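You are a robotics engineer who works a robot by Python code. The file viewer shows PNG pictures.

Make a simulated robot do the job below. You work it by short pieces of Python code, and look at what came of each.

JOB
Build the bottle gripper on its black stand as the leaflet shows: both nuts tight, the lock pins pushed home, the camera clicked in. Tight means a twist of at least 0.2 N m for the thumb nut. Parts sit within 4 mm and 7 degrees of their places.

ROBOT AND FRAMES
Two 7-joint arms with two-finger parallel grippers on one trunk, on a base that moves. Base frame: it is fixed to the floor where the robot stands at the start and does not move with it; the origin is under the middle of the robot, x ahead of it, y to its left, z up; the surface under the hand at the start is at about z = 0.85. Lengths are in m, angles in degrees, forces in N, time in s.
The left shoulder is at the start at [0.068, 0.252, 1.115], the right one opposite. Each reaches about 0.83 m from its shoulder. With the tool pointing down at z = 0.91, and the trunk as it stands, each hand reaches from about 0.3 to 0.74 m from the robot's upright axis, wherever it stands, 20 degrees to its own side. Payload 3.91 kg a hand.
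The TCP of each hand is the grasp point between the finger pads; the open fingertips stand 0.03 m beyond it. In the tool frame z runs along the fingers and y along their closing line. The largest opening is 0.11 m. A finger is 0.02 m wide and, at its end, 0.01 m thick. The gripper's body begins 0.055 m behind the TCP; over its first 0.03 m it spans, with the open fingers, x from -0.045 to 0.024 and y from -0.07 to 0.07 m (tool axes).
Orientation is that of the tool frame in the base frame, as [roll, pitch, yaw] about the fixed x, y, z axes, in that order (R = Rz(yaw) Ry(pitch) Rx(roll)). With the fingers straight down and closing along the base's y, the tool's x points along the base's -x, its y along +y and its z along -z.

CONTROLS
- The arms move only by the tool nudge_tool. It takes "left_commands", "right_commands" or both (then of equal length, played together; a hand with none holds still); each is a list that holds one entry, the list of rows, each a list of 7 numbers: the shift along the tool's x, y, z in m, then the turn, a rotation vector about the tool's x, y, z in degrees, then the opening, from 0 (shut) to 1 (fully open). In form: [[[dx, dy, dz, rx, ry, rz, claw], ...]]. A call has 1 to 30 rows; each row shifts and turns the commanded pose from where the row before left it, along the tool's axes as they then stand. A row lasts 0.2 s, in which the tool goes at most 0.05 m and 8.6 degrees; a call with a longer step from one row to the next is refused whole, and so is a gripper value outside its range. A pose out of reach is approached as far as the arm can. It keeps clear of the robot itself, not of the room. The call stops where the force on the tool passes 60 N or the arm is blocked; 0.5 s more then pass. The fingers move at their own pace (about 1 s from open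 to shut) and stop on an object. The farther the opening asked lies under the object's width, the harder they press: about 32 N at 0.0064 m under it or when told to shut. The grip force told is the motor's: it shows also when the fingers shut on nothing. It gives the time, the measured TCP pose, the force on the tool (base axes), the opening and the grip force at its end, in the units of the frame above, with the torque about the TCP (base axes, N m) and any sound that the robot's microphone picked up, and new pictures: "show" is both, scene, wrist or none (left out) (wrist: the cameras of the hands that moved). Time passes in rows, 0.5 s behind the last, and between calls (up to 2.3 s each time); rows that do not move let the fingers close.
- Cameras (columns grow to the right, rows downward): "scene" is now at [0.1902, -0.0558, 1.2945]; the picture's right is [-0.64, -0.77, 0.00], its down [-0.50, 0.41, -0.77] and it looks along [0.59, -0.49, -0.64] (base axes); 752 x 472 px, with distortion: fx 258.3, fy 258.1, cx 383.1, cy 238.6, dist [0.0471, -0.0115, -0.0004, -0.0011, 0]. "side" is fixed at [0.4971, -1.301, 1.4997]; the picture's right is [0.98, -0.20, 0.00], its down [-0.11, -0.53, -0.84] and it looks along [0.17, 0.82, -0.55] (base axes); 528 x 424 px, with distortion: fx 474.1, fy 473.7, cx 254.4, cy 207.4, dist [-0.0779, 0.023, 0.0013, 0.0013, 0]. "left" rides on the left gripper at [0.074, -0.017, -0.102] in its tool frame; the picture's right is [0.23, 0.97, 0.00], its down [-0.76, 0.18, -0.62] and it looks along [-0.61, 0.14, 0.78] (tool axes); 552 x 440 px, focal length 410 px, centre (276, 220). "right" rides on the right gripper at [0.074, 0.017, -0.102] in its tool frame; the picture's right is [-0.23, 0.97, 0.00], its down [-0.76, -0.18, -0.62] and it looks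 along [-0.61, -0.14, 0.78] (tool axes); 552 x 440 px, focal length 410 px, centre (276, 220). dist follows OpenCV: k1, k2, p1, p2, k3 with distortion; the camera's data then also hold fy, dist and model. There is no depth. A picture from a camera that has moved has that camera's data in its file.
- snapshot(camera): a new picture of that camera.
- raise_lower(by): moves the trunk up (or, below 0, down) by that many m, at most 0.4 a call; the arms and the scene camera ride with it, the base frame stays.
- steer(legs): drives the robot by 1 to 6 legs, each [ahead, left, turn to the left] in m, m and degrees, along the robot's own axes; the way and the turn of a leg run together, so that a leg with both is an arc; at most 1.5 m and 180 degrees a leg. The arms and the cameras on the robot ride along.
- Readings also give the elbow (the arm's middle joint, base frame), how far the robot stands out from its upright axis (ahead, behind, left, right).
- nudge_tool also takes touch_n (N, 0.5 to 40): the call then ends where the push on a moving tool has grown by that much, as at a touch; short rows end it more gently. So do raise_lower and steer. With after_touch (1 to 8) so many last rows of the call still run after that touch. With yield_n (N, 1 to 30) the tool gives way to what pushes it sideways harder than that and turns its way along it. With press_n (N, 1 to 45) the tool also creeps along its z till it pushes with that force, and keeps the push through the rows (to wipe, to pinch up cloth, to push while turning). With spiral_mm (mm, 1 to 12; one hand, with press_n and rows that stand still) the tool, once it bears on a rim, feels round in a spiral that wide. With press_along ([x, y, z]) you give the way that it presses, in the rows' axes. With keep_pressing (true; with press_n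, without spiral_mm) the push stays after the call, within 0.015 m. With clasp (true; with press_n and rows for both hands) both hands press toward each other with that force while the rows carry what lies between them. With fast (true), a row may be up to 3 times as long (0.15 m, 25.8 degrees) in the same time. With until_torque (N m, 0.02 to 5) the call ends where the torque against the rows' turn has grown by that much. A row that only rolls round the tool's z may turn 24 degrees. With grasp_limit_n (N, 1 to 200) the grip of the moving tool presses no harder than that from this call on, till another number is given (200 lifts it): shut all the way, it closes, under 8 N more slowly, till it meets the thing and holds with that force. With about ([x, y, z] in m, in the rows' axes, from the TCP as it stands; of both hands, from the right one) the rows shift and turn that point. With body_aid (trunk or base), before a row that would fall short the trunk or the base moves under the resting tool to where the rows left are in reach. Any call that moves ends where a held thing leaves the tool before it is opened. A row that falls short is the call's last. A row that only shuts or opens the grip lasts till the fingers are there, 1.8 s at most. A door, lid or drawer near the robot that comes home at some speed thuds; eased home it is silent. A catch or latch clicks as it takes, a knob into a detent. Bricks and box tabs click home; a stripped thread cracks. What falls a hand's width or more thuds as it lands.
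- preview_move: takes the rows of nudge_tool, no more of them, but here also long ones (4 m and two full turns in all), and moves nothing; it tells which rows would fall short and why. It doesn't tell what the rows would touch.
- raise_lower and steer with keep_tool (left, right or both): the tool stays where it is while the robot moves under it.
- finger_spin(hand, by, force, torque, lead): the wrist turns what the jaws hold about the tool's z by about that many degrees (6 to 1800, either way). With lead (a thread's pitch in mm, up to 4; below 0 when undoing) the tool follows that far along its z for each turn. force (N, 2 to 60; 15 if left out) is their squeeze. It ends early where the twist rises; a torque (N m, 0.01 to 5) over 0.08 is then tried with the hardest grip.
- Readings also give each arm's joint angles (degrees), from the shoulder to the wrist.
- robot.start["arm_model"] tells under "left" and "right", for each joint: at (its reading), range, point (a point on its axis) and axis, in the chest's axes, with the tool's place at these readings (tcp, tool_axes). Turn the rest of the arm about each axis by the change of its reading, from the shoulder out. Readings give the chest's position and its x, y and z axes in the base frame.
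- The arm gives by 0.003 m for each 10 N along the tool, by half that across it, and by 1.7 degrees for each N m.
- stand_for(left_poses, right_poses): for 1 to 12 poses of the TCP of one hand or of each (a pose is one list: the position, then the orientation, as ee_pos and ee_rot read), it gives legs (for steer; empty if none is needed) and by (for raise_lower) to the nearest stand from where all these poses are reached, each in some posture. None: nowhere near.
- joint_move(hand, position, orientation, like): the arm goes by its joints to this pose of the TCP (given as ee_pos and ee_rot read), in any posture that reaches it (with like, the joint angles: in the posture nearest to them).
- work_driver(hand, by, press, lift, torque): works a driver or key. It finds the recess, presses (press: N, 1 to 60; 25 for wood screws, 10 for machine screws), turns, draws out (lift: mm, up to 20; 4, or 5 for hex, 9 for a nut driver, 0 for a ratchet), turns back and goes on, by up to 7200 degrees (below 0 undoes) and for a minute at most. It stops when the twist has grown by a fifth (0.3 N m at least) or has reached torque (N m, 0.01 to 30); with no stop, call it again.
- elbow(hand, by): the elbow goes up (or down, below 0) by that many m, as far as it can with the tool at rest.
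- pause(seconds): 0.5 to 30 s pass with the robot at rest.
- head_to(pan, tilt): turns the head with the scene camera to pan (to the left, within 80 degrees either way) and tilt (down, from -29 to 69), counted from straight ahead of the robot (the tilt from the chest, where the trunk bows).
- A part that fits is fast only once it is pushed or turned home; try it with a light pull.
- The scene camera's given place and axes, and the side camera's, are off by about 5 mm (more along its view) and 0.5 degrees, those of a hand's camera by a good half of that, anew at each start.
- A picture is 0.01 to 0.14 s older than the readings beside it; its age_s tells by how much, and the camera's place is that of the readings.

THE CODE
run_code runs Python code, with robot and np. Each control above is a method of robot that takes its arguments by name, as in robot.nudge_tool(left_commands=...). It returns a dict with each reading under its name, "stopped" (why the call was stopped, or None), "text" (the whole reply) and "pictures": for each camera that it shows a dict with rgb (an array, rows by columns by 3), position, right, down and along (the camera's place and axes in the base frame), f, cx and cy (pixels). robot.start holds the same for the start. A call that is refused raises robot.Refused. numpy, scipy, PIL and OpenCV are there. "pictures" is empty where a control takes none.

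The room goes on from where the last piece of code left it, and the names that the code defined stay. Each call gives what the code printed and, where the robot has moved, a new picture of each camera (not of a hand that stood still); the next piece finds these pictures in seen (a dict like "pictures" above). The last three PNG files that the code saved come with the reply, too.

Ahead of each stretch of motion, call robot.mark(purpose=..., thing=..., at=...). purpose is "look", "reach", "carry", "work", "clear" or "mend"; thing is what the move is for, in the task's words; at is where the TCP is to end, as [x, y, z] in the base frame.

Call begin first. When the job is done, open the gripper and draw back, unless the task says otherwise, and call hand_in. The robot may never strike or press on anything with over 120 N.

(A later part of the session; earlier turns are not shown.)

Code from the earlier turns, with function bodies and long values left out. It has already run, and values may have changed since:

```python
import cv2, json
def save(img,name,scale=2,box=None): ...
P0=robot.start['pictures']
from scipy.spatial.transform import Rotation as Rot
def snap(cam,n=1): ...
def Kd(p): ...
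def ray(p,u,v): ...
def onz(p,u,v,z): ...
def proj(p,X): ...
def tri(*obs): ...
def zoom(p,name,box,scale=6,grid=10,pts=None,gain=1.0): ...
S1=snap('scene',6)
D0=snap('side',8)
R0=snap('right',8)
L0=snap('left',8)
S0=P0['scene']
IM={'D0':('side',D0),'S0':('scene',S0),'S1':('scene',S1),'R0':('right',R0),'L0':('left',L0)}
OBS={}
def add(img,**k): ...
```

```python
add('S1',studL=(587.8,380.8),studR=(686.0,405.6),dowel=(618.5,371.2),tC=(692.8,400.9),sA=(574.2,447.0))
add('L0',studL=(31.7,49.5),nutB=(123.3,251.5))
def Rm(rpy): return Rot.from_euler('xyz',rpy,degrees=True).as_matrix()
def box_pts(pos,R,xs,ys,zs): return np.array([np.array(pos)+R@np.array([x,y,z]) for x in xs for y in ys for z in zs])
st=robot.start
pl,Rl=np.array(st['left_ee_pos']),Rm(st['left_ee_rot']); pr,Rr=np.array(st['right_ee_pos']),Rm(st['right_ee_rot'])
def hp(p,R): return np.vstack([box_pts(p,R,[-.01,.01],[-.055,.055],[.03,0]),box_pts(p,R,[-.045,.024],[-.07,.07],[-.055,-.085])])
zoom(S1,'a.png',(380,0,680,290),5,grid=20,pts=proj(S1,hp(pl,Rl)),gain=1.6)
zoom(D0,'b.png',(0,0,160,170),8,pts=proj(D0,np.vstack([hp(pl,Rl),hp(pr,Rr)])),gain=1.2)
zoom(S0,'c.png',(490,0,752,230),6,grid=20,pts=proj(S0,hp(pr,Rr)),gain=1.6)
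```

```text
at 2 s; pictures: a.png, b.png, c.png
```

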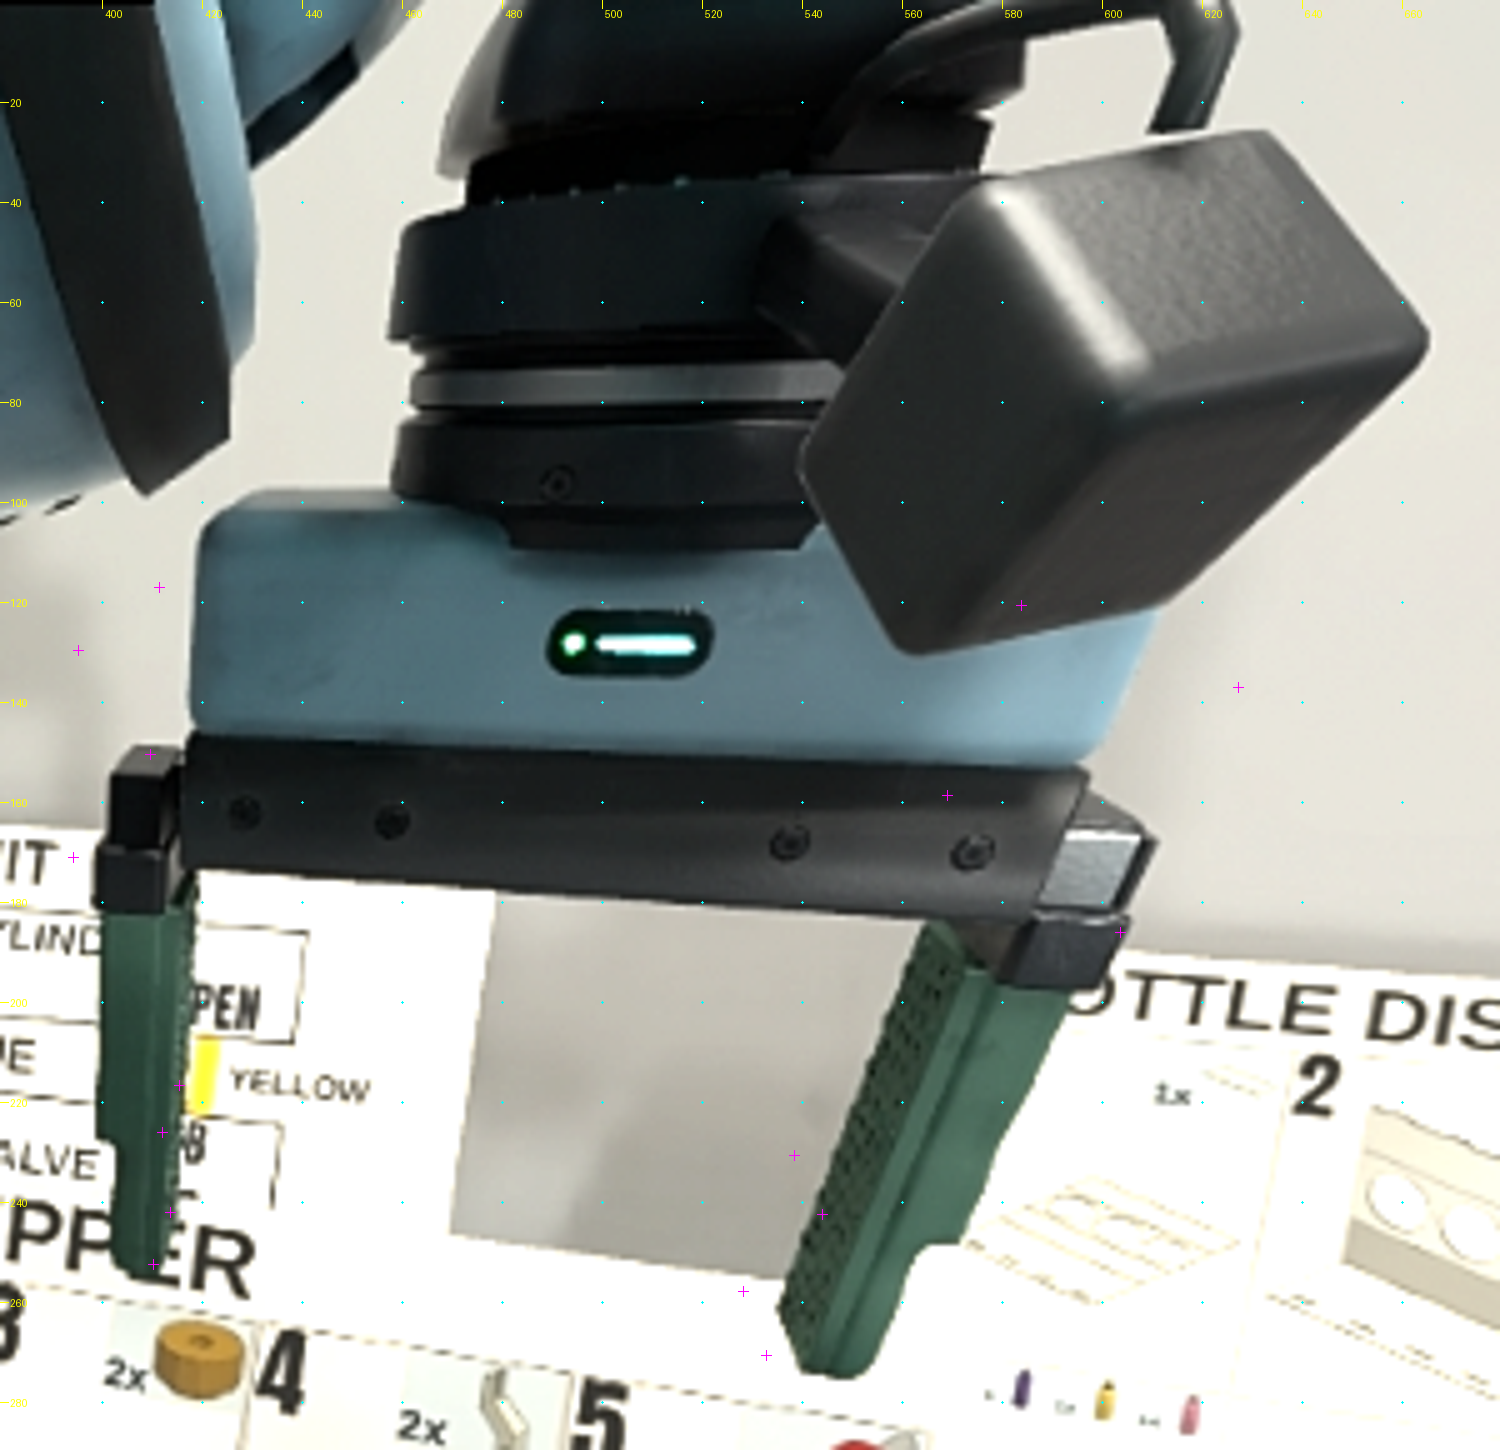

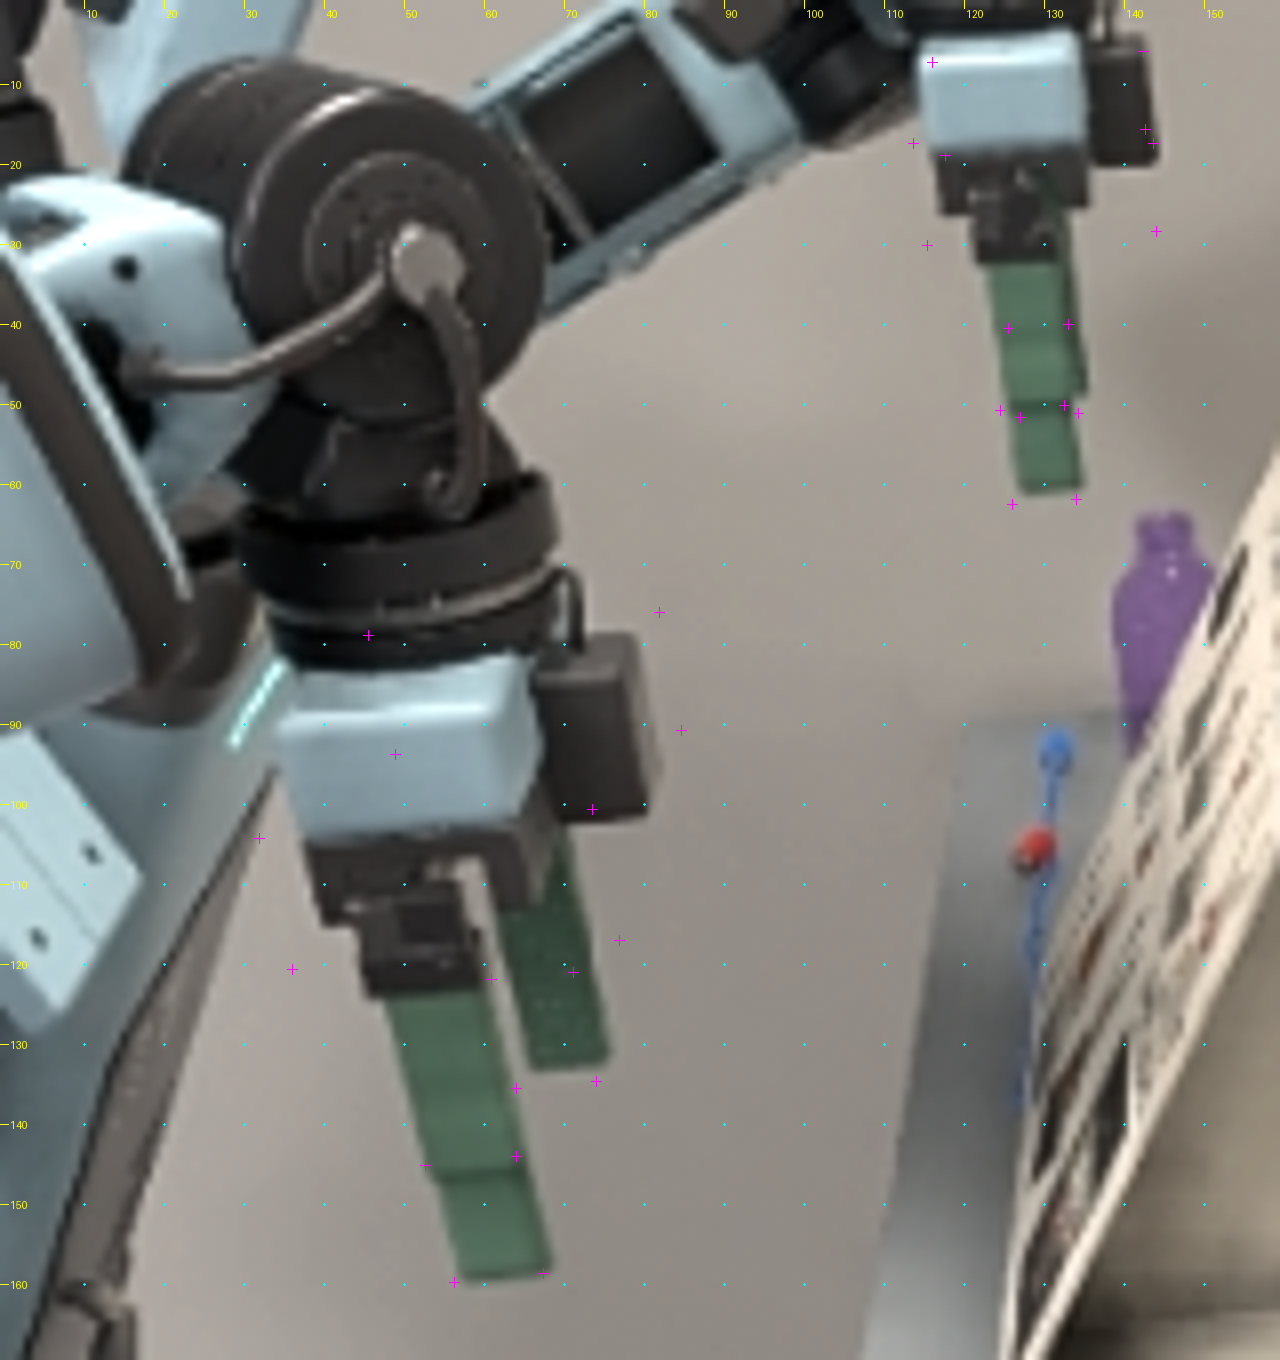

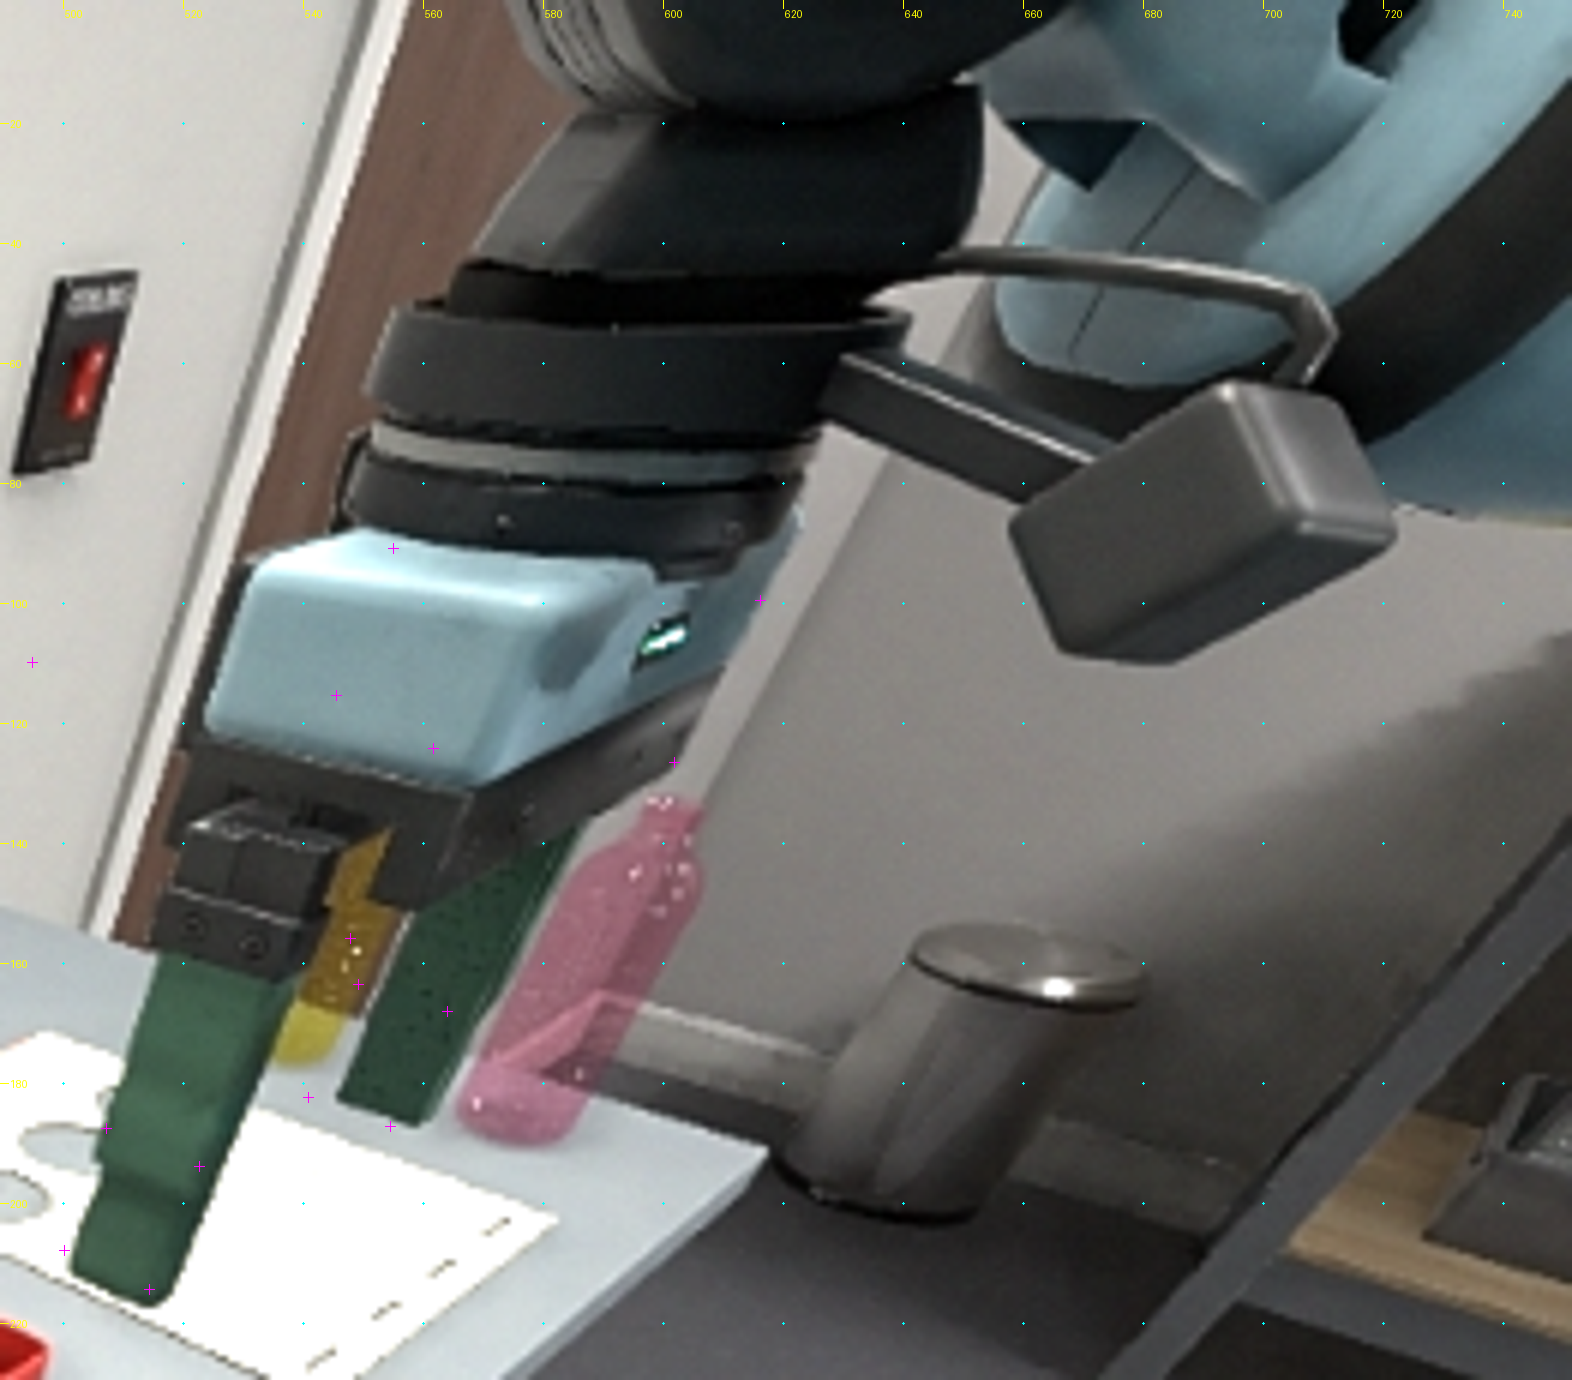

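```python
from scipy.optimize import least_squares
AM=robot.start['arm_model']
def fk(hand,q,chest=None):
    m=AM[hand]; R=np.eye(3); t=np.zeros(3); pts=[];axs=[]
    for i in range(7):
        a=np.array(m['axis'][i]);a=a/np.linalg.norm(a);p=np.array(m['point'][i])
        pts.append(R@p+t);axs.append(R@a)
        Ri=Rot.from_rotvec(a*np.radians(q[i]-m['at'][i])).as_matrix(); ti=p-Ri@p
        t=R@ti+t;R=R@Ri
    tcp=R@np.array(m['tcp'])+t; Rt=R@np.array(m['tool_axes']).T
    if chest is not None:
        c,C=chest; tcp=c+C@tcp;Rt=C@Rt;pts=[c+C@p for p in pts];axs=[C@a for a in axs]
    return tcp,Rt,np.array(pts),np.array(axs)
def chest_of(r): return np.array(r['chest position']),np.array(r['chest axes']).T
for h in('left','right'):
    t,R,pts,ax=fk(h,st[h+'_joint angles'],chest_of(st)); print(t.round(4),R.round(3),pts.round(3))
def ik(hand,p,R,chest,q0,elbow_z=None):
    rg=np.array(AM[hand]['range'])
    def f(q):
        t,Rt,pts,_=fk(hand,q,chest)
        e=[*(t-p)*100,*Rot.from_matrix(Rt@R.T).as_rotvec()*30,*(np.array(q)-q0)*0.0005]
        if elbow_z is not None: e.append((pts[3][2]-elbow_z)*3)
        return e
    s=least_squares(f,np.clip(q0,rg[:,0]+.1,rg[:,1]-.1),bounds=(rg[:,0],rg[:,1]))
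    t,Rt,pts,_=fk(hand,s.x,chest)
    return s.x.round(1),round(np.linalg.norm(t-p),4),pts
def Rdown(yaw=0,tilt=0):
    # yaw about base z from the start orientation; tilt>0 leans the hand back toward its camera side
    return Rot.from_euler('z',yaw,degrees=True).as_matrix()@Rot.from_euler('y',-tilt,degrees=True).as_matrix()@np.diag([-1.,1,-1])
def rpy(R): return Rot.from_matrix(R).as_euler('xyz',degrees=True).round(2).tolist()
print(robot.stand_for(right_poses=[[0.80,-0.857,0.905]+rpy(Rdown(-16)),[0.505,-0.258,0.96]+rpy(Rdown(0)),[0.767,-0.70,0.883]+rpy(Rdown(0))],left_poses=[[0.80,-0.139,0.883]+rpy(Rdown(0)),[0.505,-0.202,0.95]+rpy(Rdown(90))])['text'])
print(robot.preview_move(right_commands=[[[-0.2,0.16,0.15,0,0,0,1]]]))
print('knees',[ (lambda o,w:(o+w*(y-o[1])/w[1]).round(3))(*ray(D0,u,v)) for u,v,y in[(78,262,.1),(70,310,-.1),(35,95,0),(18,175,0),(10,150,-.1)]])
print('wall corner',onz(D0,262,75,.85),onz(S1,60,381,.85),onz(S0,617,191,.85),onz(S0,468,143,.85))
```

```text
[ 0.4311 -0.0023  1.1904] [[-1.     0.001  0.001]
 [ 0.001  1.    -0.   ]
 [-0.001 -0.    -1.   ]] [[ 0.068  0.182  1.116]
 [ 0.068  0.252  1.116]
 [ 0.157  0.268  1.158]
 [ 0.366  0.276  1.265]
 [ 0.405  0.193  1.31 ]
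 [ 0.431 -0.002  1.38 ]
 [ 0.431 -0.002  1.325]]
[ 0.3067 -0.4174  1.1342] [[-1.    -0.001  0.001]
 [-0.001  1.    -0.001]
 [-0.001 -0.001 -1.   ]] [[ 0.068 -0.182  1.116]
 [ 0.068 -0.252  1.116]
 [ 0.054 -0.346  1.148]
 [ 0.049 -0.563  1.237]
 [ 0.139 -0.532  1.276]
 [ 0.307 -0.417  1.324]
 [ 0.307 -0.417  1.269]]
legs: [[0.225, -0.3, 0.0]]
by: 0.0
{'stopped': None, 'text': 'every row is in reach', 'every row is in reach': '', 'pictures': {}}
knees [array([0.145, 0.1  , 0.421]), array([ 0.13 , -0.1  ,  0.382]), array([0.169, 0.   , 1.075]), array([0.066, 0.   , 0.842]), array([ 0.098, -0.1  ,  0.967])]
wall corner [0.95704537 0.73007363 0.85      ] [0.32502943 0.63161888 0.85      ] [ 0.29725646 -1.15011154  0.85      ] [ 0.89043053 -1.15235389  0.85      ]
at 2 s; pictures: scene, side
```

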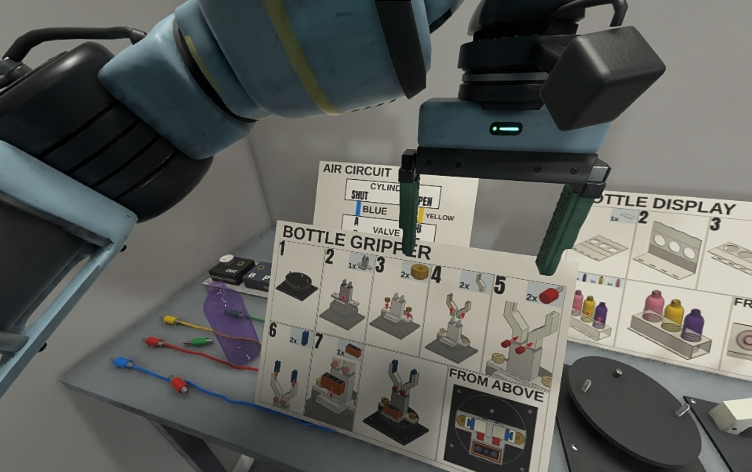

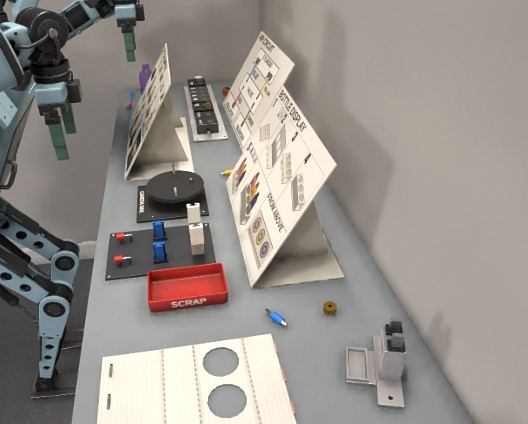

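```python
CAMS=['scene','side','left','right']
CAL={c:np.zeros(6) for c in CAMS}
IMD={}
def corr(p,e):
    q=dict(p); R=np.array([p['right'],p['down'],p['along']],float).T
    u,s,vt=np.linalg.svd(R);R=u@vt
    q['position']=np.array(p['position'])+R@e[:3]; R2=R@Rot.from_rotvec(e[3:]).as_matrix()
    q['right'],q['down'],q['along']=R2.T; return q
def C(name): c,p=IM[name]; return corr(p,CAL[c]+IMD.get(name,0))
LM={}; PRI={}; SIG={}
def ba(verbose=True,skip=(),sp=.0003,sr=.05):
    names=[n for n,o in OBS.items() if (len(o)>1 or n in PRI) and n not in skip]
    ims=[i for i in IM if any(i in OBS[n] for n in names)]
    X0=[]
    for n in names:
        if n in LM: X0.append(LM[n])
        elif len(OBS[n])>1: X0.append(tri(*[(C(i),*uv) for i,uv in OBS[n].items()])[0])
        else:
            i,uv=list(OBS[n].items())[0]; X0.append(onz(C(i),*uv,PRI[n][0][2]))
    x0=np.concatenate([np.concatenate([CAL[c] for c in CAMS]),np.zeros(6*len(ims)),np.ravel(X0)])
    sg={c:np.array([.004,.004,.007,*[np.radians(.45)]*3])*(1 if c in('scene','side') else .6) for c in CAMS}
    si=np.array([sp]*3+[np.radians(sr)]*3)
    dat=[]
    for i in ims:
        idx=[k for k,n in enumerate(names) if i in OBS[n]]
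        p=IM[i][1];K,d=Kd(p)
        xy=cv2.undistortPoints(np.array([[OBS[names[k]][i]] for k in idx],float),K,d)[:,0]
        R=np.array([p['right'],p['down'],p['along']],float).T;u,s,vt=np.linalg.svd(R)
        dat.append((idx,xy,u@vt,np.array(p['position']),p['f'],np.array([SIG.get(names[k],.5) for k in idx])))
    def f(x,rep=False):
        cal=x[:24].reshape(4,6);di=x[24:24+6*len(ims)].reshape(-1,6);X=x[24+6*len(ims):].reshape(-1,3)
        e=[(cal[k]/sg[c]) for k,c in enumerate(CAMS)]
        for j,i in enumerate(ims):
            idx,xy,R,o,ff,s=dat[j]; c=IM[i][0]
            ee=cal[CAMS.index(c)]+di[j]
            Xc=(X[idx]-o-R@ee[:3])@(R@Rot.from_rotvec(ee[3:]).as_matrix())
            res=(Xc[:,:2]/Xc[:,2:]-xy)*ff
            if rep: print(i,{names[k]:tuple(float(a) for a in r_.round(1)) for k,r_ in zip(idx,res) if abs(r_).max()>.8},(di[j][:3]*1e3).round(1),np.degrees(di[j][3:]).round(2))
            e+= [(res/s[:,None]).ravel(),di[j]/(si if c!='side' else si*.05)]
        for k,n in enumerate(names):
            if n in PRI: e.append((X[k]-PRI[n][0])/PRI[n][1])
        return np.concatenate(e)
    s=least_squares(f,x0,x_scale=1e-3,loss='soft_l1',f_scale=2.)
    x=s.x
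    for k,c in enumerate(CAMS): CAL[c]=x[6*k:6*k+6]
    for j,i in enumerate(ims): IMD[i]=x[24+6*j:30+6*j]
    X=x[24+6*len(ims):].reshape(-1,3)
    sd=np.sqrt(np.diag(np.linalg.pinv(s.jac.T@s.jac)))
    for k,n in enumerate(names): LM[n]=X[k]
    if verbose:
        f(x,True)
        for k,c in enumerate(CAMS): print(c,(CAL[c][:3]*1e3).round(1),np.degrees(CAL[c][3:]).round(2),'sd',(sd[6*k:6*k+3]*1e3).round(1))
        for k,n in enumerate(names): print(n,X[k].round(4),(sd[24+6*len(ims)+3*k:][:3]*1e3).round(1))
ba()
def chest_at(x,y,ch=None):
    c,Cc=chest_of(st); return c+np.array([x,y,0]),Cc
for h,name,p,yaw,ez in [('right','body',[.80,-.857,.905],-16,1.18),('right','stand',[.505,-.258,.96],0,1.2),('right','nutA',[.767,-.70,.883],20,1.2),('right','studR',[.505,-.315,.95],90,1.2),('right','studL',[.505,-.202,.95],90,1.2),('left','nutB',[.80,-.139,.883],-25,1.2),('left','nutBup',[.80,-.139,1.17],-25,1.25),('left','studL',[.505,-.202,.95],90,1.25),('left','studR',[.505,-.315,.95],90,1.25),('left','park',[.43,-.05,1.19],0,1.28)]:
    q,e,pts=ik(h,np.array(p),Rdown(yaw),chest_at(.16,-.42),np.array(st[h+'_joint angles']),ez); print(h,name,q,e,pts[3].round(3))
zoom(D0,'a.png',(215,20,350,295),5)
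zoom(S0,'b.png',(130,90,440,280),5,grid=20)
```

```text
D0 {} [-0.  0. -0.] [-0. -0. -0.]
S0 {} [-0.  0. -0.] [ 0.  0. -0.]
S1 {} [-0. -0.  0.] [ 0.   -0.01  0.01]
R0 {} [0. 0. 0.] [-0.01  0.   -0.  ]
L0 {} [-0. -0. -0.] [ 0. -0.  0.]
scene [-1.1 -0.5  5. ] [ 0.28 -0.25  0.26] sd [2.5 2.7 2.2]
side [-0.4  1.  -0.5] [-0.3  -0.17 -0.13] sd [3.6 3.7 5.5]
left [-0.5 -1.2 -2.5] [ 0.12 -0.08  0.04] sd [2.1 2.  3.7]
right [0.1 0.8 0.2] [-0.21  0.02 -0.01] sd [1.9 1.9 2.9]
tA [ 0.3525 -0.3863  0.8528] [2.2 2.  3.8]
tB [ 0.3501 -0.5302  0.8531] [2.3 2.6 3.6]
tC [ 0.5666 -0.3895  0.8538] [2.9 2.3 3.8]
sB [ 0.4433 -0.3315  0.8552] [2.4 2.  3.9]
sD [ 0.5672 -0.3334  0.8555] [2.9 2.2 4. ]
studR [ 0.5059 -0.3162  0.9202] [2.5 1.9 3.5]
studL [ 0.5072 -0.2029  0.9227] [2.7 1.8 3.9]
dowel [ 0.5467 -0.2609  0.9089] [2.7 1.9 3.7]
holeR [ 0.791  -0.9117  0.8563] [4.3 4.4 4.9]
sA [ 0.446  -0.1875  0.8554] [2.3 1.6 3.9]
right body [-43.4 144.6  39.3  52.  128.2 -70.4  19.1] 0.0 [ 0.504 -0.849  1.181]
right stand [-57.  147.   90.  130.3  92.1 -68.   97.8] 0.192 [ 0.522 -0.828  1.138]
right nutA [-44.1 147.   51.2  76.  112.9 -66.6  13.2] 0.0 [ 0.512 -0.834  1.184]
right studR [-58.1 147.   90.  130.6  91.6 -72.5   7.8] 0.1487 [ 0.523 -0.828  1.133]
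right studL [-60.2 147.   90.  130.2  88.5 -64.3   7.9] 0.2355 [ 0.523 -0.828  1.122]
left nutB [ 138.1   23.2 -142.1   64.1  129.6  -62.5   -2.7] 0.0 [ 0.531 -0.054  1.198]
left nutBup [ 144.    21.4  -96.8   39.4  103.2 -109.8   -6.2] 0.0 [ 0.519 -0.074  1.25 ]
left studL [ 158.6   50.2 -129.   139.2  102.1  -68.   168. ] 0.0 [0.417 0.073 1.25 ]
left studR [ 169.8   14.9 -136.3  132.2  121.   -42.3  172. ] 0.0001 [ 0.449 -0.102  1.357]
left park [ 170.    77.6  -92.1  127.8  131.7 -115.    61.1] 0.0362 [0.291 0.151 1.193]
at 2 s; pictures: a.png, b.png
```

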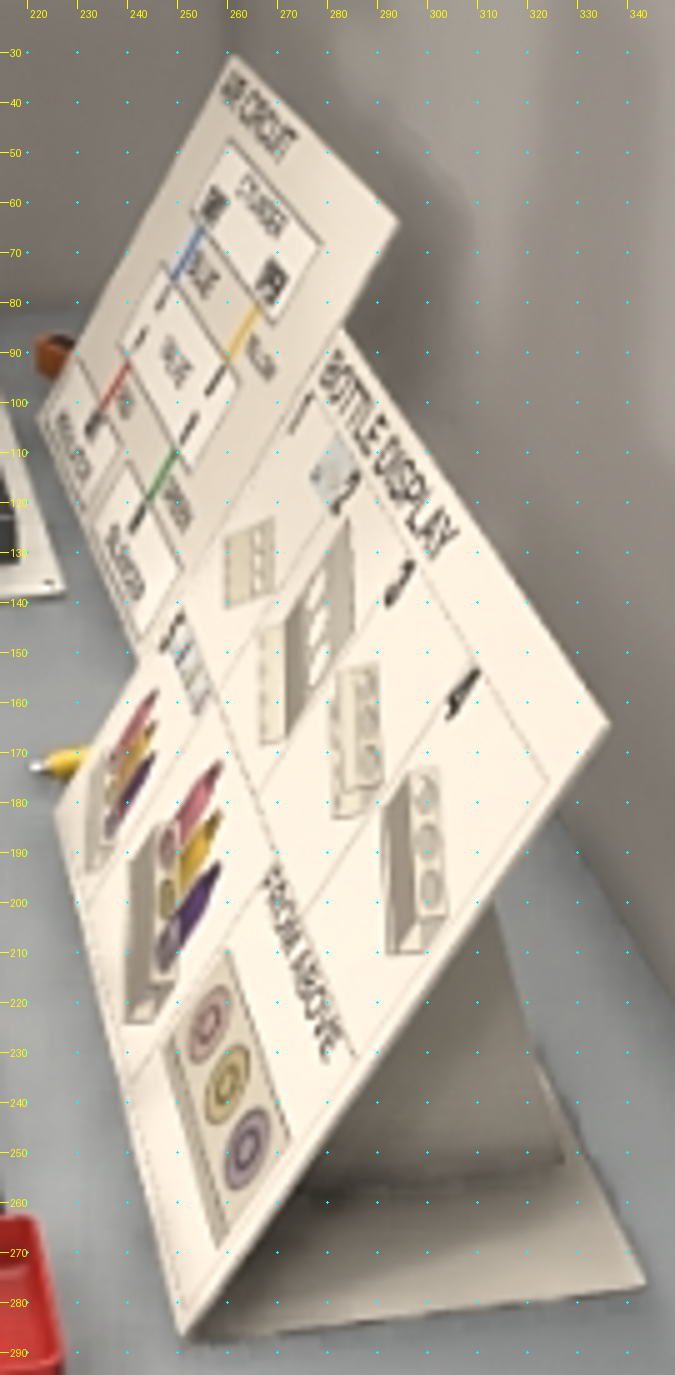

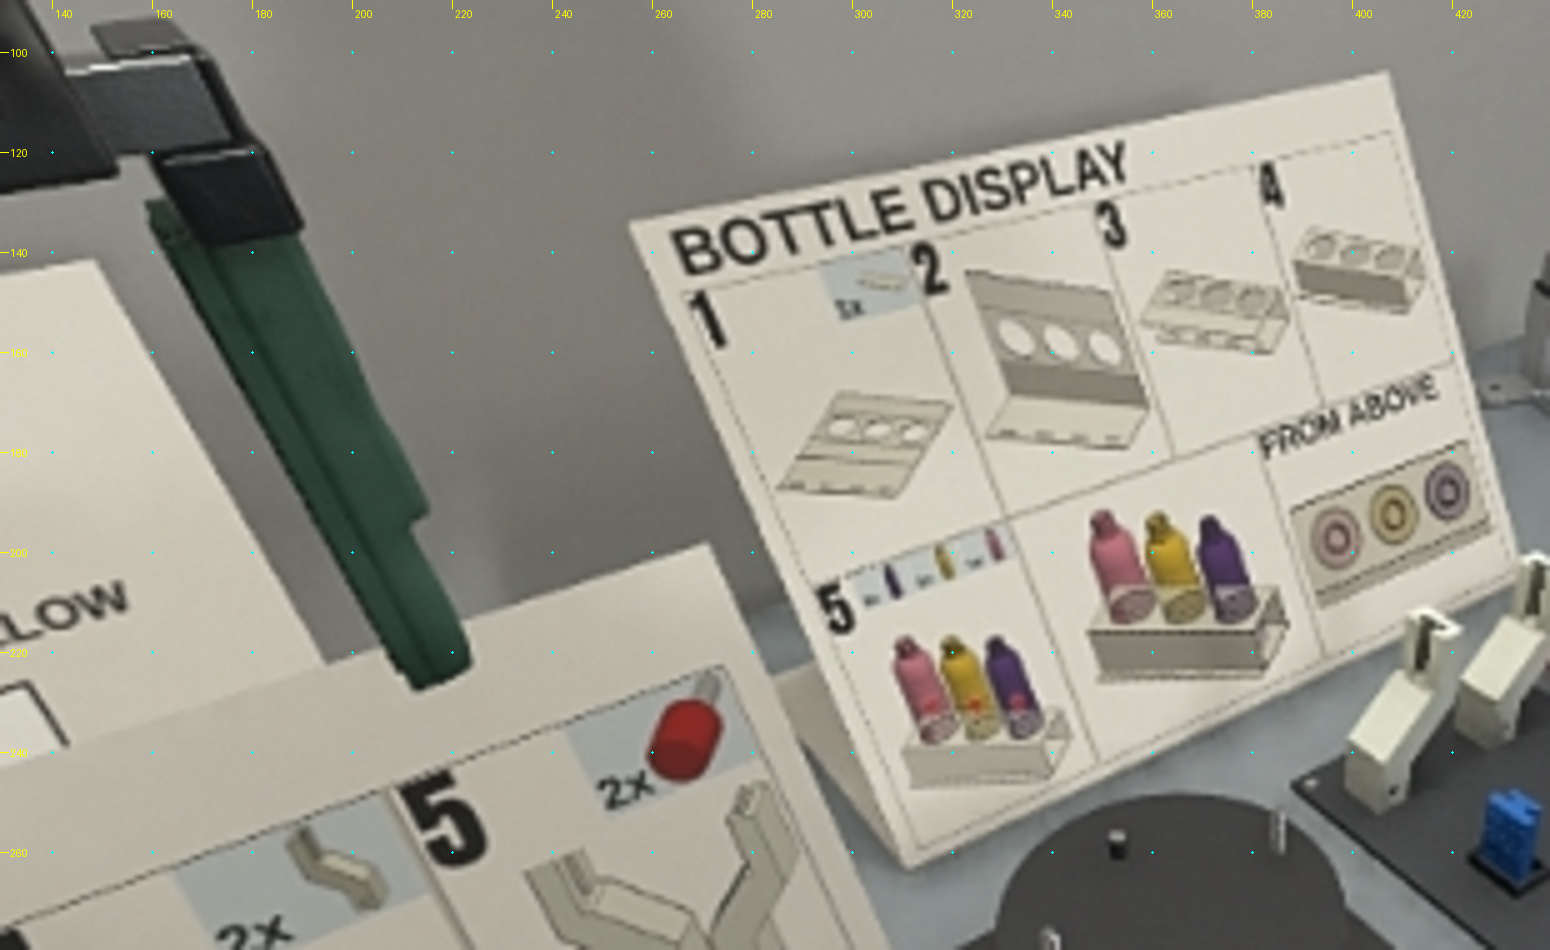

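```python
add('D0',dTL=(282.7,85.3),dTR=(336.5,164.0),dBL=(225.3,182),aTR=(294.3,63.8),aTL=(261.3,30.2),gTR=(170.3,83.5),gTL=(166,42.5))
add('S0',dTL=(255.3,134.0),dTR=(407.3,103.7),dBL=(311,263),aTR=(148.3,141.5),gTR=(271.3,198.0))
add('S1',aTR=(478,178.5),aTL=(319,160.5),gTL=(276.5,219.7))
for n in ['dTL','dTR','dBL','aTR','aTL','gTR','gTL']: SIG[n]=1.0
ba()
print('nutB',onz(C('L0'),123.3,251.5,.861),'disp base corner',onz(C('L0'),79,240,.85),onz(C('L0'),79.5,258,.85),'gl edge',onz(C('D0'),124,180,.85),onz(C('S0'),350,376,.85))
qn=np.array([110,40,-90,90,120,-80,0.])
for bx,by in [(.16,-.42)]:
  for h,name,p,yaw in [('right','body',[.80,-.857,.905],-16),('right','bodyup',[.72,-.83,1.02],-16),('right','mid',[.52,-.55,1.05],0),('right','stand',[.505,-.258,.96],0),('right','nutA',[.767,-.70,.883],20),('right','studR',[.505,-.315,.95],90),('right','studL',[.505,-.202,.95],90),('left','nutB',[.80,-.139,.883],-25),('left','nutBup',[.7,-.17,1.05],-25),('left','studL',[.505,-.202,.95],90),('left','studR',[.505,-.315,.95],-90),('left','park',[.45,.05,1.19],0)]:
    for ez in (1.05,1.12,1.2):
        q,e,pts=ik(h,np.array(p),Rdown(yaw),chest_at(bx,by),qn,ez); print(h,name,q,e,pts[3].round(3))
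```

```text
D0 {'aTR': (-0.2, 1.1)} [-0.  0. -0.] [-0. -0. -0.]
S0 {'aTR': (-0.2, 1.2)} [-0.  0.  0.] [-0.01  0.01 -0.01]
S1 {'aTR': (0.5, -5.0)} [-0. -0.  0.] [ 0.01 -0.01  0.01]
R0 {} [-0.  0. -0.] [-0.01 -0.   -0.  ]
L0 {} [-0. -0. -0.] [ 0. -0.  0.]
scene [-3.7  0.9  5. ] [0.48 0.04 0.14] sd [2.3 2.7 2.1]
side [-0.2  0.4 -0.1] [-0.34 -0.18 -0.08] sd [3.6 3.4 5.3]
left [-0.6 -1.1 -2.6] [ 0.11 -0.09  0.03] sd [2.1 2.  3.7]
right [-0.2  1.1 -0.2] [-0.25 -0.04 -0.04] sd [1.9 1.9 2.7]
tA [ 0.3526 -0.387   0.8534] [2.1 1.9 3.6]
tB [ 0.3501 -0.5309  0.8541] [2.2 2.4 3.4]
tC [ 0.5665 -0.3904  0.8546] [2.7 2.1 3.6]
sB [ 0.4435 -0.3322  0.8556] [2.3 1.8 3.6]
sD [ 0.5673 -0.3342  0.856 ] [2.8 2.1 3.7]
studR [ 0.506  -0.3169  0.9205] [2.4 1.8 3.3]
studL [ 0.5074 -0.2032  0.9227] [2.5 1.6 3.6]
dowel [ 0.547  -0.2616  0.9091] [2.6 1.7 3.4]
holeR [ 0.7894 -0.9135  0.8596] [4.1 4.3 4.7]
sA [ 0.4465 -0.188   0.855 ] [2.2 1.5 3.6]
dTL [ 0.793  -0.2063  1.1129] [4.1 3.  3.5]
dTR [ 0.7793 -0.6266  1.1156] [3.6 4.1 3.5]
dBL [ 0.6431 -0.2027  0.8538] [3.8 2.9 4.5]
aTR [ 0.8705 -0.0346  1.1094] [5.  2.7 3.9]
aTL [0.8688 0.386  1.1127] [6.9 6.2 4.8]
gTR [ 0.5227 -0.1328  1.1124] [3.4 2.1 3.3]
gTL [0.5308 0.2904 1.1112] [4.9 5.1 4.4]
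nutB [ 0.79776488 -0.14270944  0.861     ] disp base corner [ 0.80033351 -0.20790955  0.85      ] [ 0.83741449 -0.20947086  0.85      ] gl edge [ 0.37155652 -0.12899845  0.85      ] [ 0.37258804 -0.13162263  0.85      ]
right body [ 101.5   39.1  -54.    52.    63.8 -100.6   22.2] 0.0 [ 0.494 -0.863  1.052]
right body [120.7  42.6 -99.3  52.   96.1 -84.7  25. ] 0.0 [ 0.493 -0.876  1.12 ]
right body [ 138.4   33.4 -147.    52.   134.   -68.4   17.2] 0.0 [ 0.506 -0.842  1.189]
right bodyup [ 106.6   51.8  -53.6   81.1   77.5 -115.    40.2] 0.0 [ 0.452 -0.919  1.086]
right bodyup [ 117.4   55.1  -71.4   81.1   86.5 -107.3   41.4] 0.0 [ 0.442 -0.929  1.121]
right bodyup [ 144.7   54.4 -113.6   81.1  104.9  -90.5   39.7] 0.0 [ 0.427 -0.927  1.2  ]
right mid [ 113.3   32.   -59.   127.   104.  -115.    96.8] 0.0 [ 0.524 -0.827  1.103]
right mid [ 117.    33.7  -63.1  126.9  105.2 -111.4   95.8] 0.0 [ 0.52  -0.835  1.121]
right mid [135.5  38.3 -83.3 126.9 111.  -95.4  90.5] 0.0 [ 0.494 -0.855  1.2  ]
right stand [ 104.9  -16.7  -72.9   88.8   75.6 -110.3  100.9] 0.0 [ 0.532 -0.549  1.051]
right stand [119.  -14.  -84.4  88.8  90.2 -95.5 102.8] 0.0 [ 0.544 -0.563  1.12 ]
right stand [134.9 -14.3 -97.6  88.8 106.3 -79.1 100.4] 0.0 [ 0.532 -0.561  1.2  ]
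right nutA [103.3  37.9 -71.6  76.   76.1 -95.5  15.5] 0.0 [ 0.5   -0.854  1.051]
right nutA [ 120.8   38.8 -101.2   76.    94.1  -80.8   16.7] 0.0 [ 0.506 -0.858  1.12 ]
right nutA [ 139.    30.6 -135.3   76.   118.3  -63.1   11.4] 0.0 [ 0.514 -0.823  1.199]
right studR [ 105.9   -6.2  -75.4  101.3   80.2 -107.9   14.3] 0.0 [ 0.549 -0.607  1.05 ]
right studR [119.1  -4.1 -86.2 101.3  91.2 -93.6  15.4] 0.0 [ 0.558 -0.618  1.12 ]
right studR [134.3  -4.8 -98.7 101.3 103.7 -77.4  13.3] 0.0 [ 0.546 -0.615  1.2  ]
right studL [122.1 -23.  -88.6  75.6  93.1 -90.4   8.7] 0.0031 [ 0.522 -0.515  1.134]
right studL [123.3 -23.  -89.7  75.6  94.5 -89.3   8.6] 0.0031 [ 0.522 -0.515  1.14 ]
right studL [124.7 -23.  -90.8  75.6  96.2 -87.9   8.5] 0.0031 [ 0.521 -0.515  1.146]
left nutB [104.   32.  -69.4  64.1  73.3 -95.7   4. ] 0.0 [ 0.518 -0.015  1.051]
left nutB [ 120.8   33.  -102.5   64.1   96.6  -80.6    5.3] 0.0 [ 0.523 -0.011  1.12 ]
left nutB [ 138.3   23.1 -142.4   64.1  130.   -62.3   -2.9] 0.0 [ 0.531 -0.055  1.199]
left nutBup [ 114.8   40.2  -62.6   92.    87.7 -115.    25.5] 0.0001 [0.5   0.026 1.111]
left nutBup [ 117.1   41.   -66.1   91.9   89.6 -112.9   25.6] 0.0 [0.497 0.03  1.121]
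left nutBup [138.2  43.4 -96.9  91.9 104.4 -96.1  23.5] 0.0 [0.476 0.039 1.2  ]
left studL [ 100.6   54.9  -64.5  139.1   91.2 -104.6  172. ] 0.0006 [0.435 0.089 1.062]
left studL [119.2  57.6 -85.1 139.2  94.3 -93.3 171.7] 0.0 [0.431 0.097 1.12 ]
left studL [ 145.2   55.2 -113.7  139.2   98.7  -78.   170. ] 0.0 [0.423 0.09  1.2  ]
left studR [ 104.1   31.2  -70.4  132.3   88.7 -107.1    8.8] 0.0 [ 0.52 -0.02  1.05]
left studR [119.   33.9 -85.3 132.3  93.5 -93.4   8.5] 0.0 [ 0.521 -0.007  1.12 ]
left studR [ 136.5   32.8 -102.8  132.3   99.3  -77.9    6.8] 0.0 [ 0.511 -0.012  1.2  ]
left park [  58.6  110.7    5.9  111.9  123.6 -115.    25. ] 0.0002 [0.193 0.142 1.235]
left park [  58.6  110.7    5.9  111.9  123.6 -115.    25. ] 0.0001 [0.193 0.142 1.235]
left park [  58.5  110.8    5.9  111.9  123.6 -115.    25. ] 0.0 [0.193 0.142 1.235]
at 2 s; pictures: none, as the robot has not moved
```

```python
del OBS['aTR']['S1']
ST=dict(robot.start)
def upd(r,show=True,hands=('left','right')):
    ST.update({k:v for k,v in r.items() if k!='pictures'})
    if show:
        skip=[h for h in('left','right') if h not in hands]
        print('\n'.join(l for l in r['text'].split('\n') if not any(l.startswith(s+'_') for s in skip) and not l.startswith(('stands out','chest axes','head pan'))))
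    return r
robot.mark(purpose="reach",thing="gripper body",at=[0.487,-0.817,1.13])
r=upd(robot.steer(legs=[[0.18,-0.40,0]]))
r=upd(robot.head_to(pan=0,tilt=50),False)
```

```text
time: 6.0
left_ee_pos: [0.6052, -0.3998, 1.1896]
left_ee_rot: [180.0, 0.0, 179.7]
left_ft_force: [-0.1, 0.4, -0.2]
left_moment: [-0.03, 0.0, -0.02]
left_grip_width: 0.1101
left_finger_force: 0.1
left_joint angles: [144.0, 9.2, -75.4, 83.9, 114.4, -109.7, 82.2]
left_elbow: [0.5432, -0.1225, 1.2642]
right_ee_pos: [0.4785, -0.814, 1.1336]
right_ee_rot: [180.0, 0.0, 179.8]
right_ft_force: [-0.2, -0.2, -0.1]
right_moment: [0.0, 0.02, 0.01]
right_grip_width: 0.1098
right_finger_force: 0.2
right_joint angles: [51.6, 110.5, 6.6, 123.3, 123.4, -103.3, 34.2]
right_elbow: [0.2176, -0.958, 1.2377]
trunk travel left (down, up): [-0.379, 0.135]
robot x, y, heading: [0.1701, -0.3956, -0.4]
chest position: [0.2245, -0.3961, 1.1239]
at 7 s; pictures: scene, right, left, side
```

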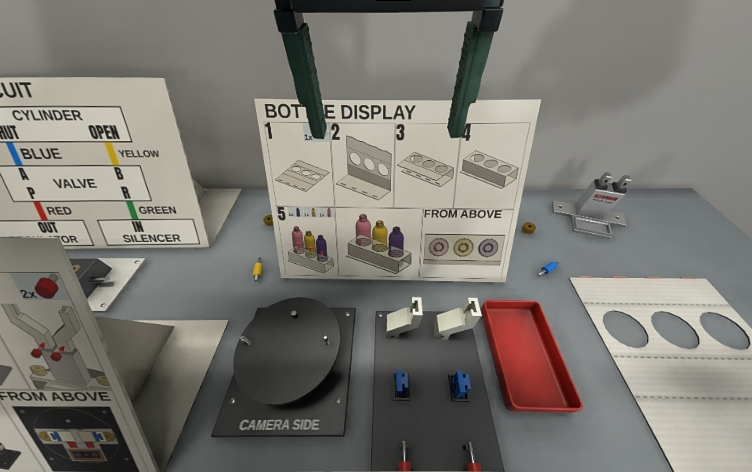

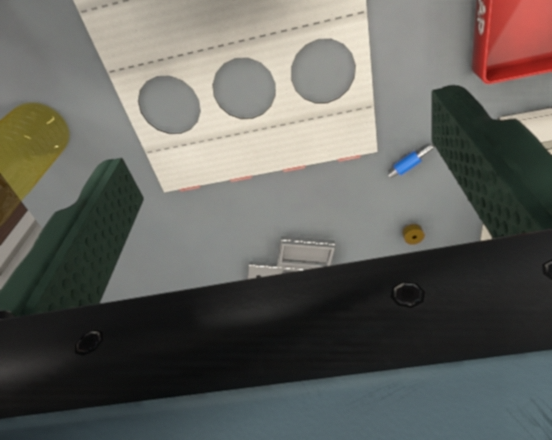

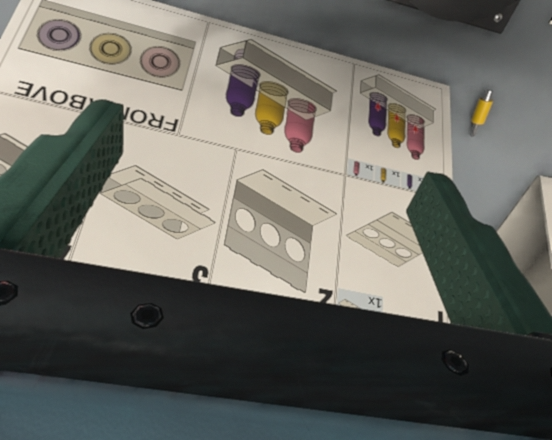

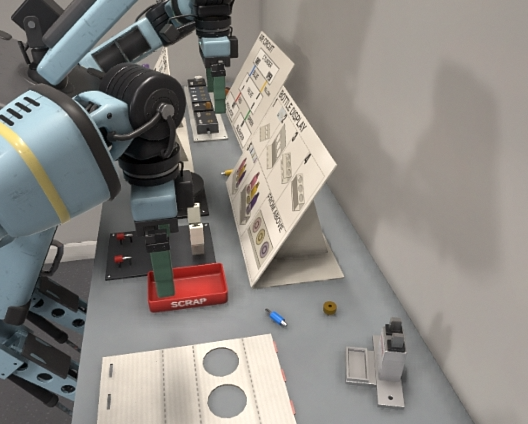

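```python
def take(name,cam,n=6):
    p=snap(cam,n); IM[name]=(cam,p)
    if cam in('left','right'): p['tcp']=(np.array(ST[cam+'_ee_pos']),Rm(ST[cam+'_ee_rot'])); p['w']=ST[cam+'_grip_width']
    return p
S2=take('S2','scene');R1=take('R1','right');L1=take('L1','left')
zoom(S2,'a.png',(205,285,365,445),9,gain=1.4)
zoom(S2,'b.png',(510,165,640,285),10,gain=1.4)
zoom(R1,'c.png',(235,135,445,290),7,gain=1.2)
```

```text
at 7 s; pictures: a.png, b.png, c.png
```

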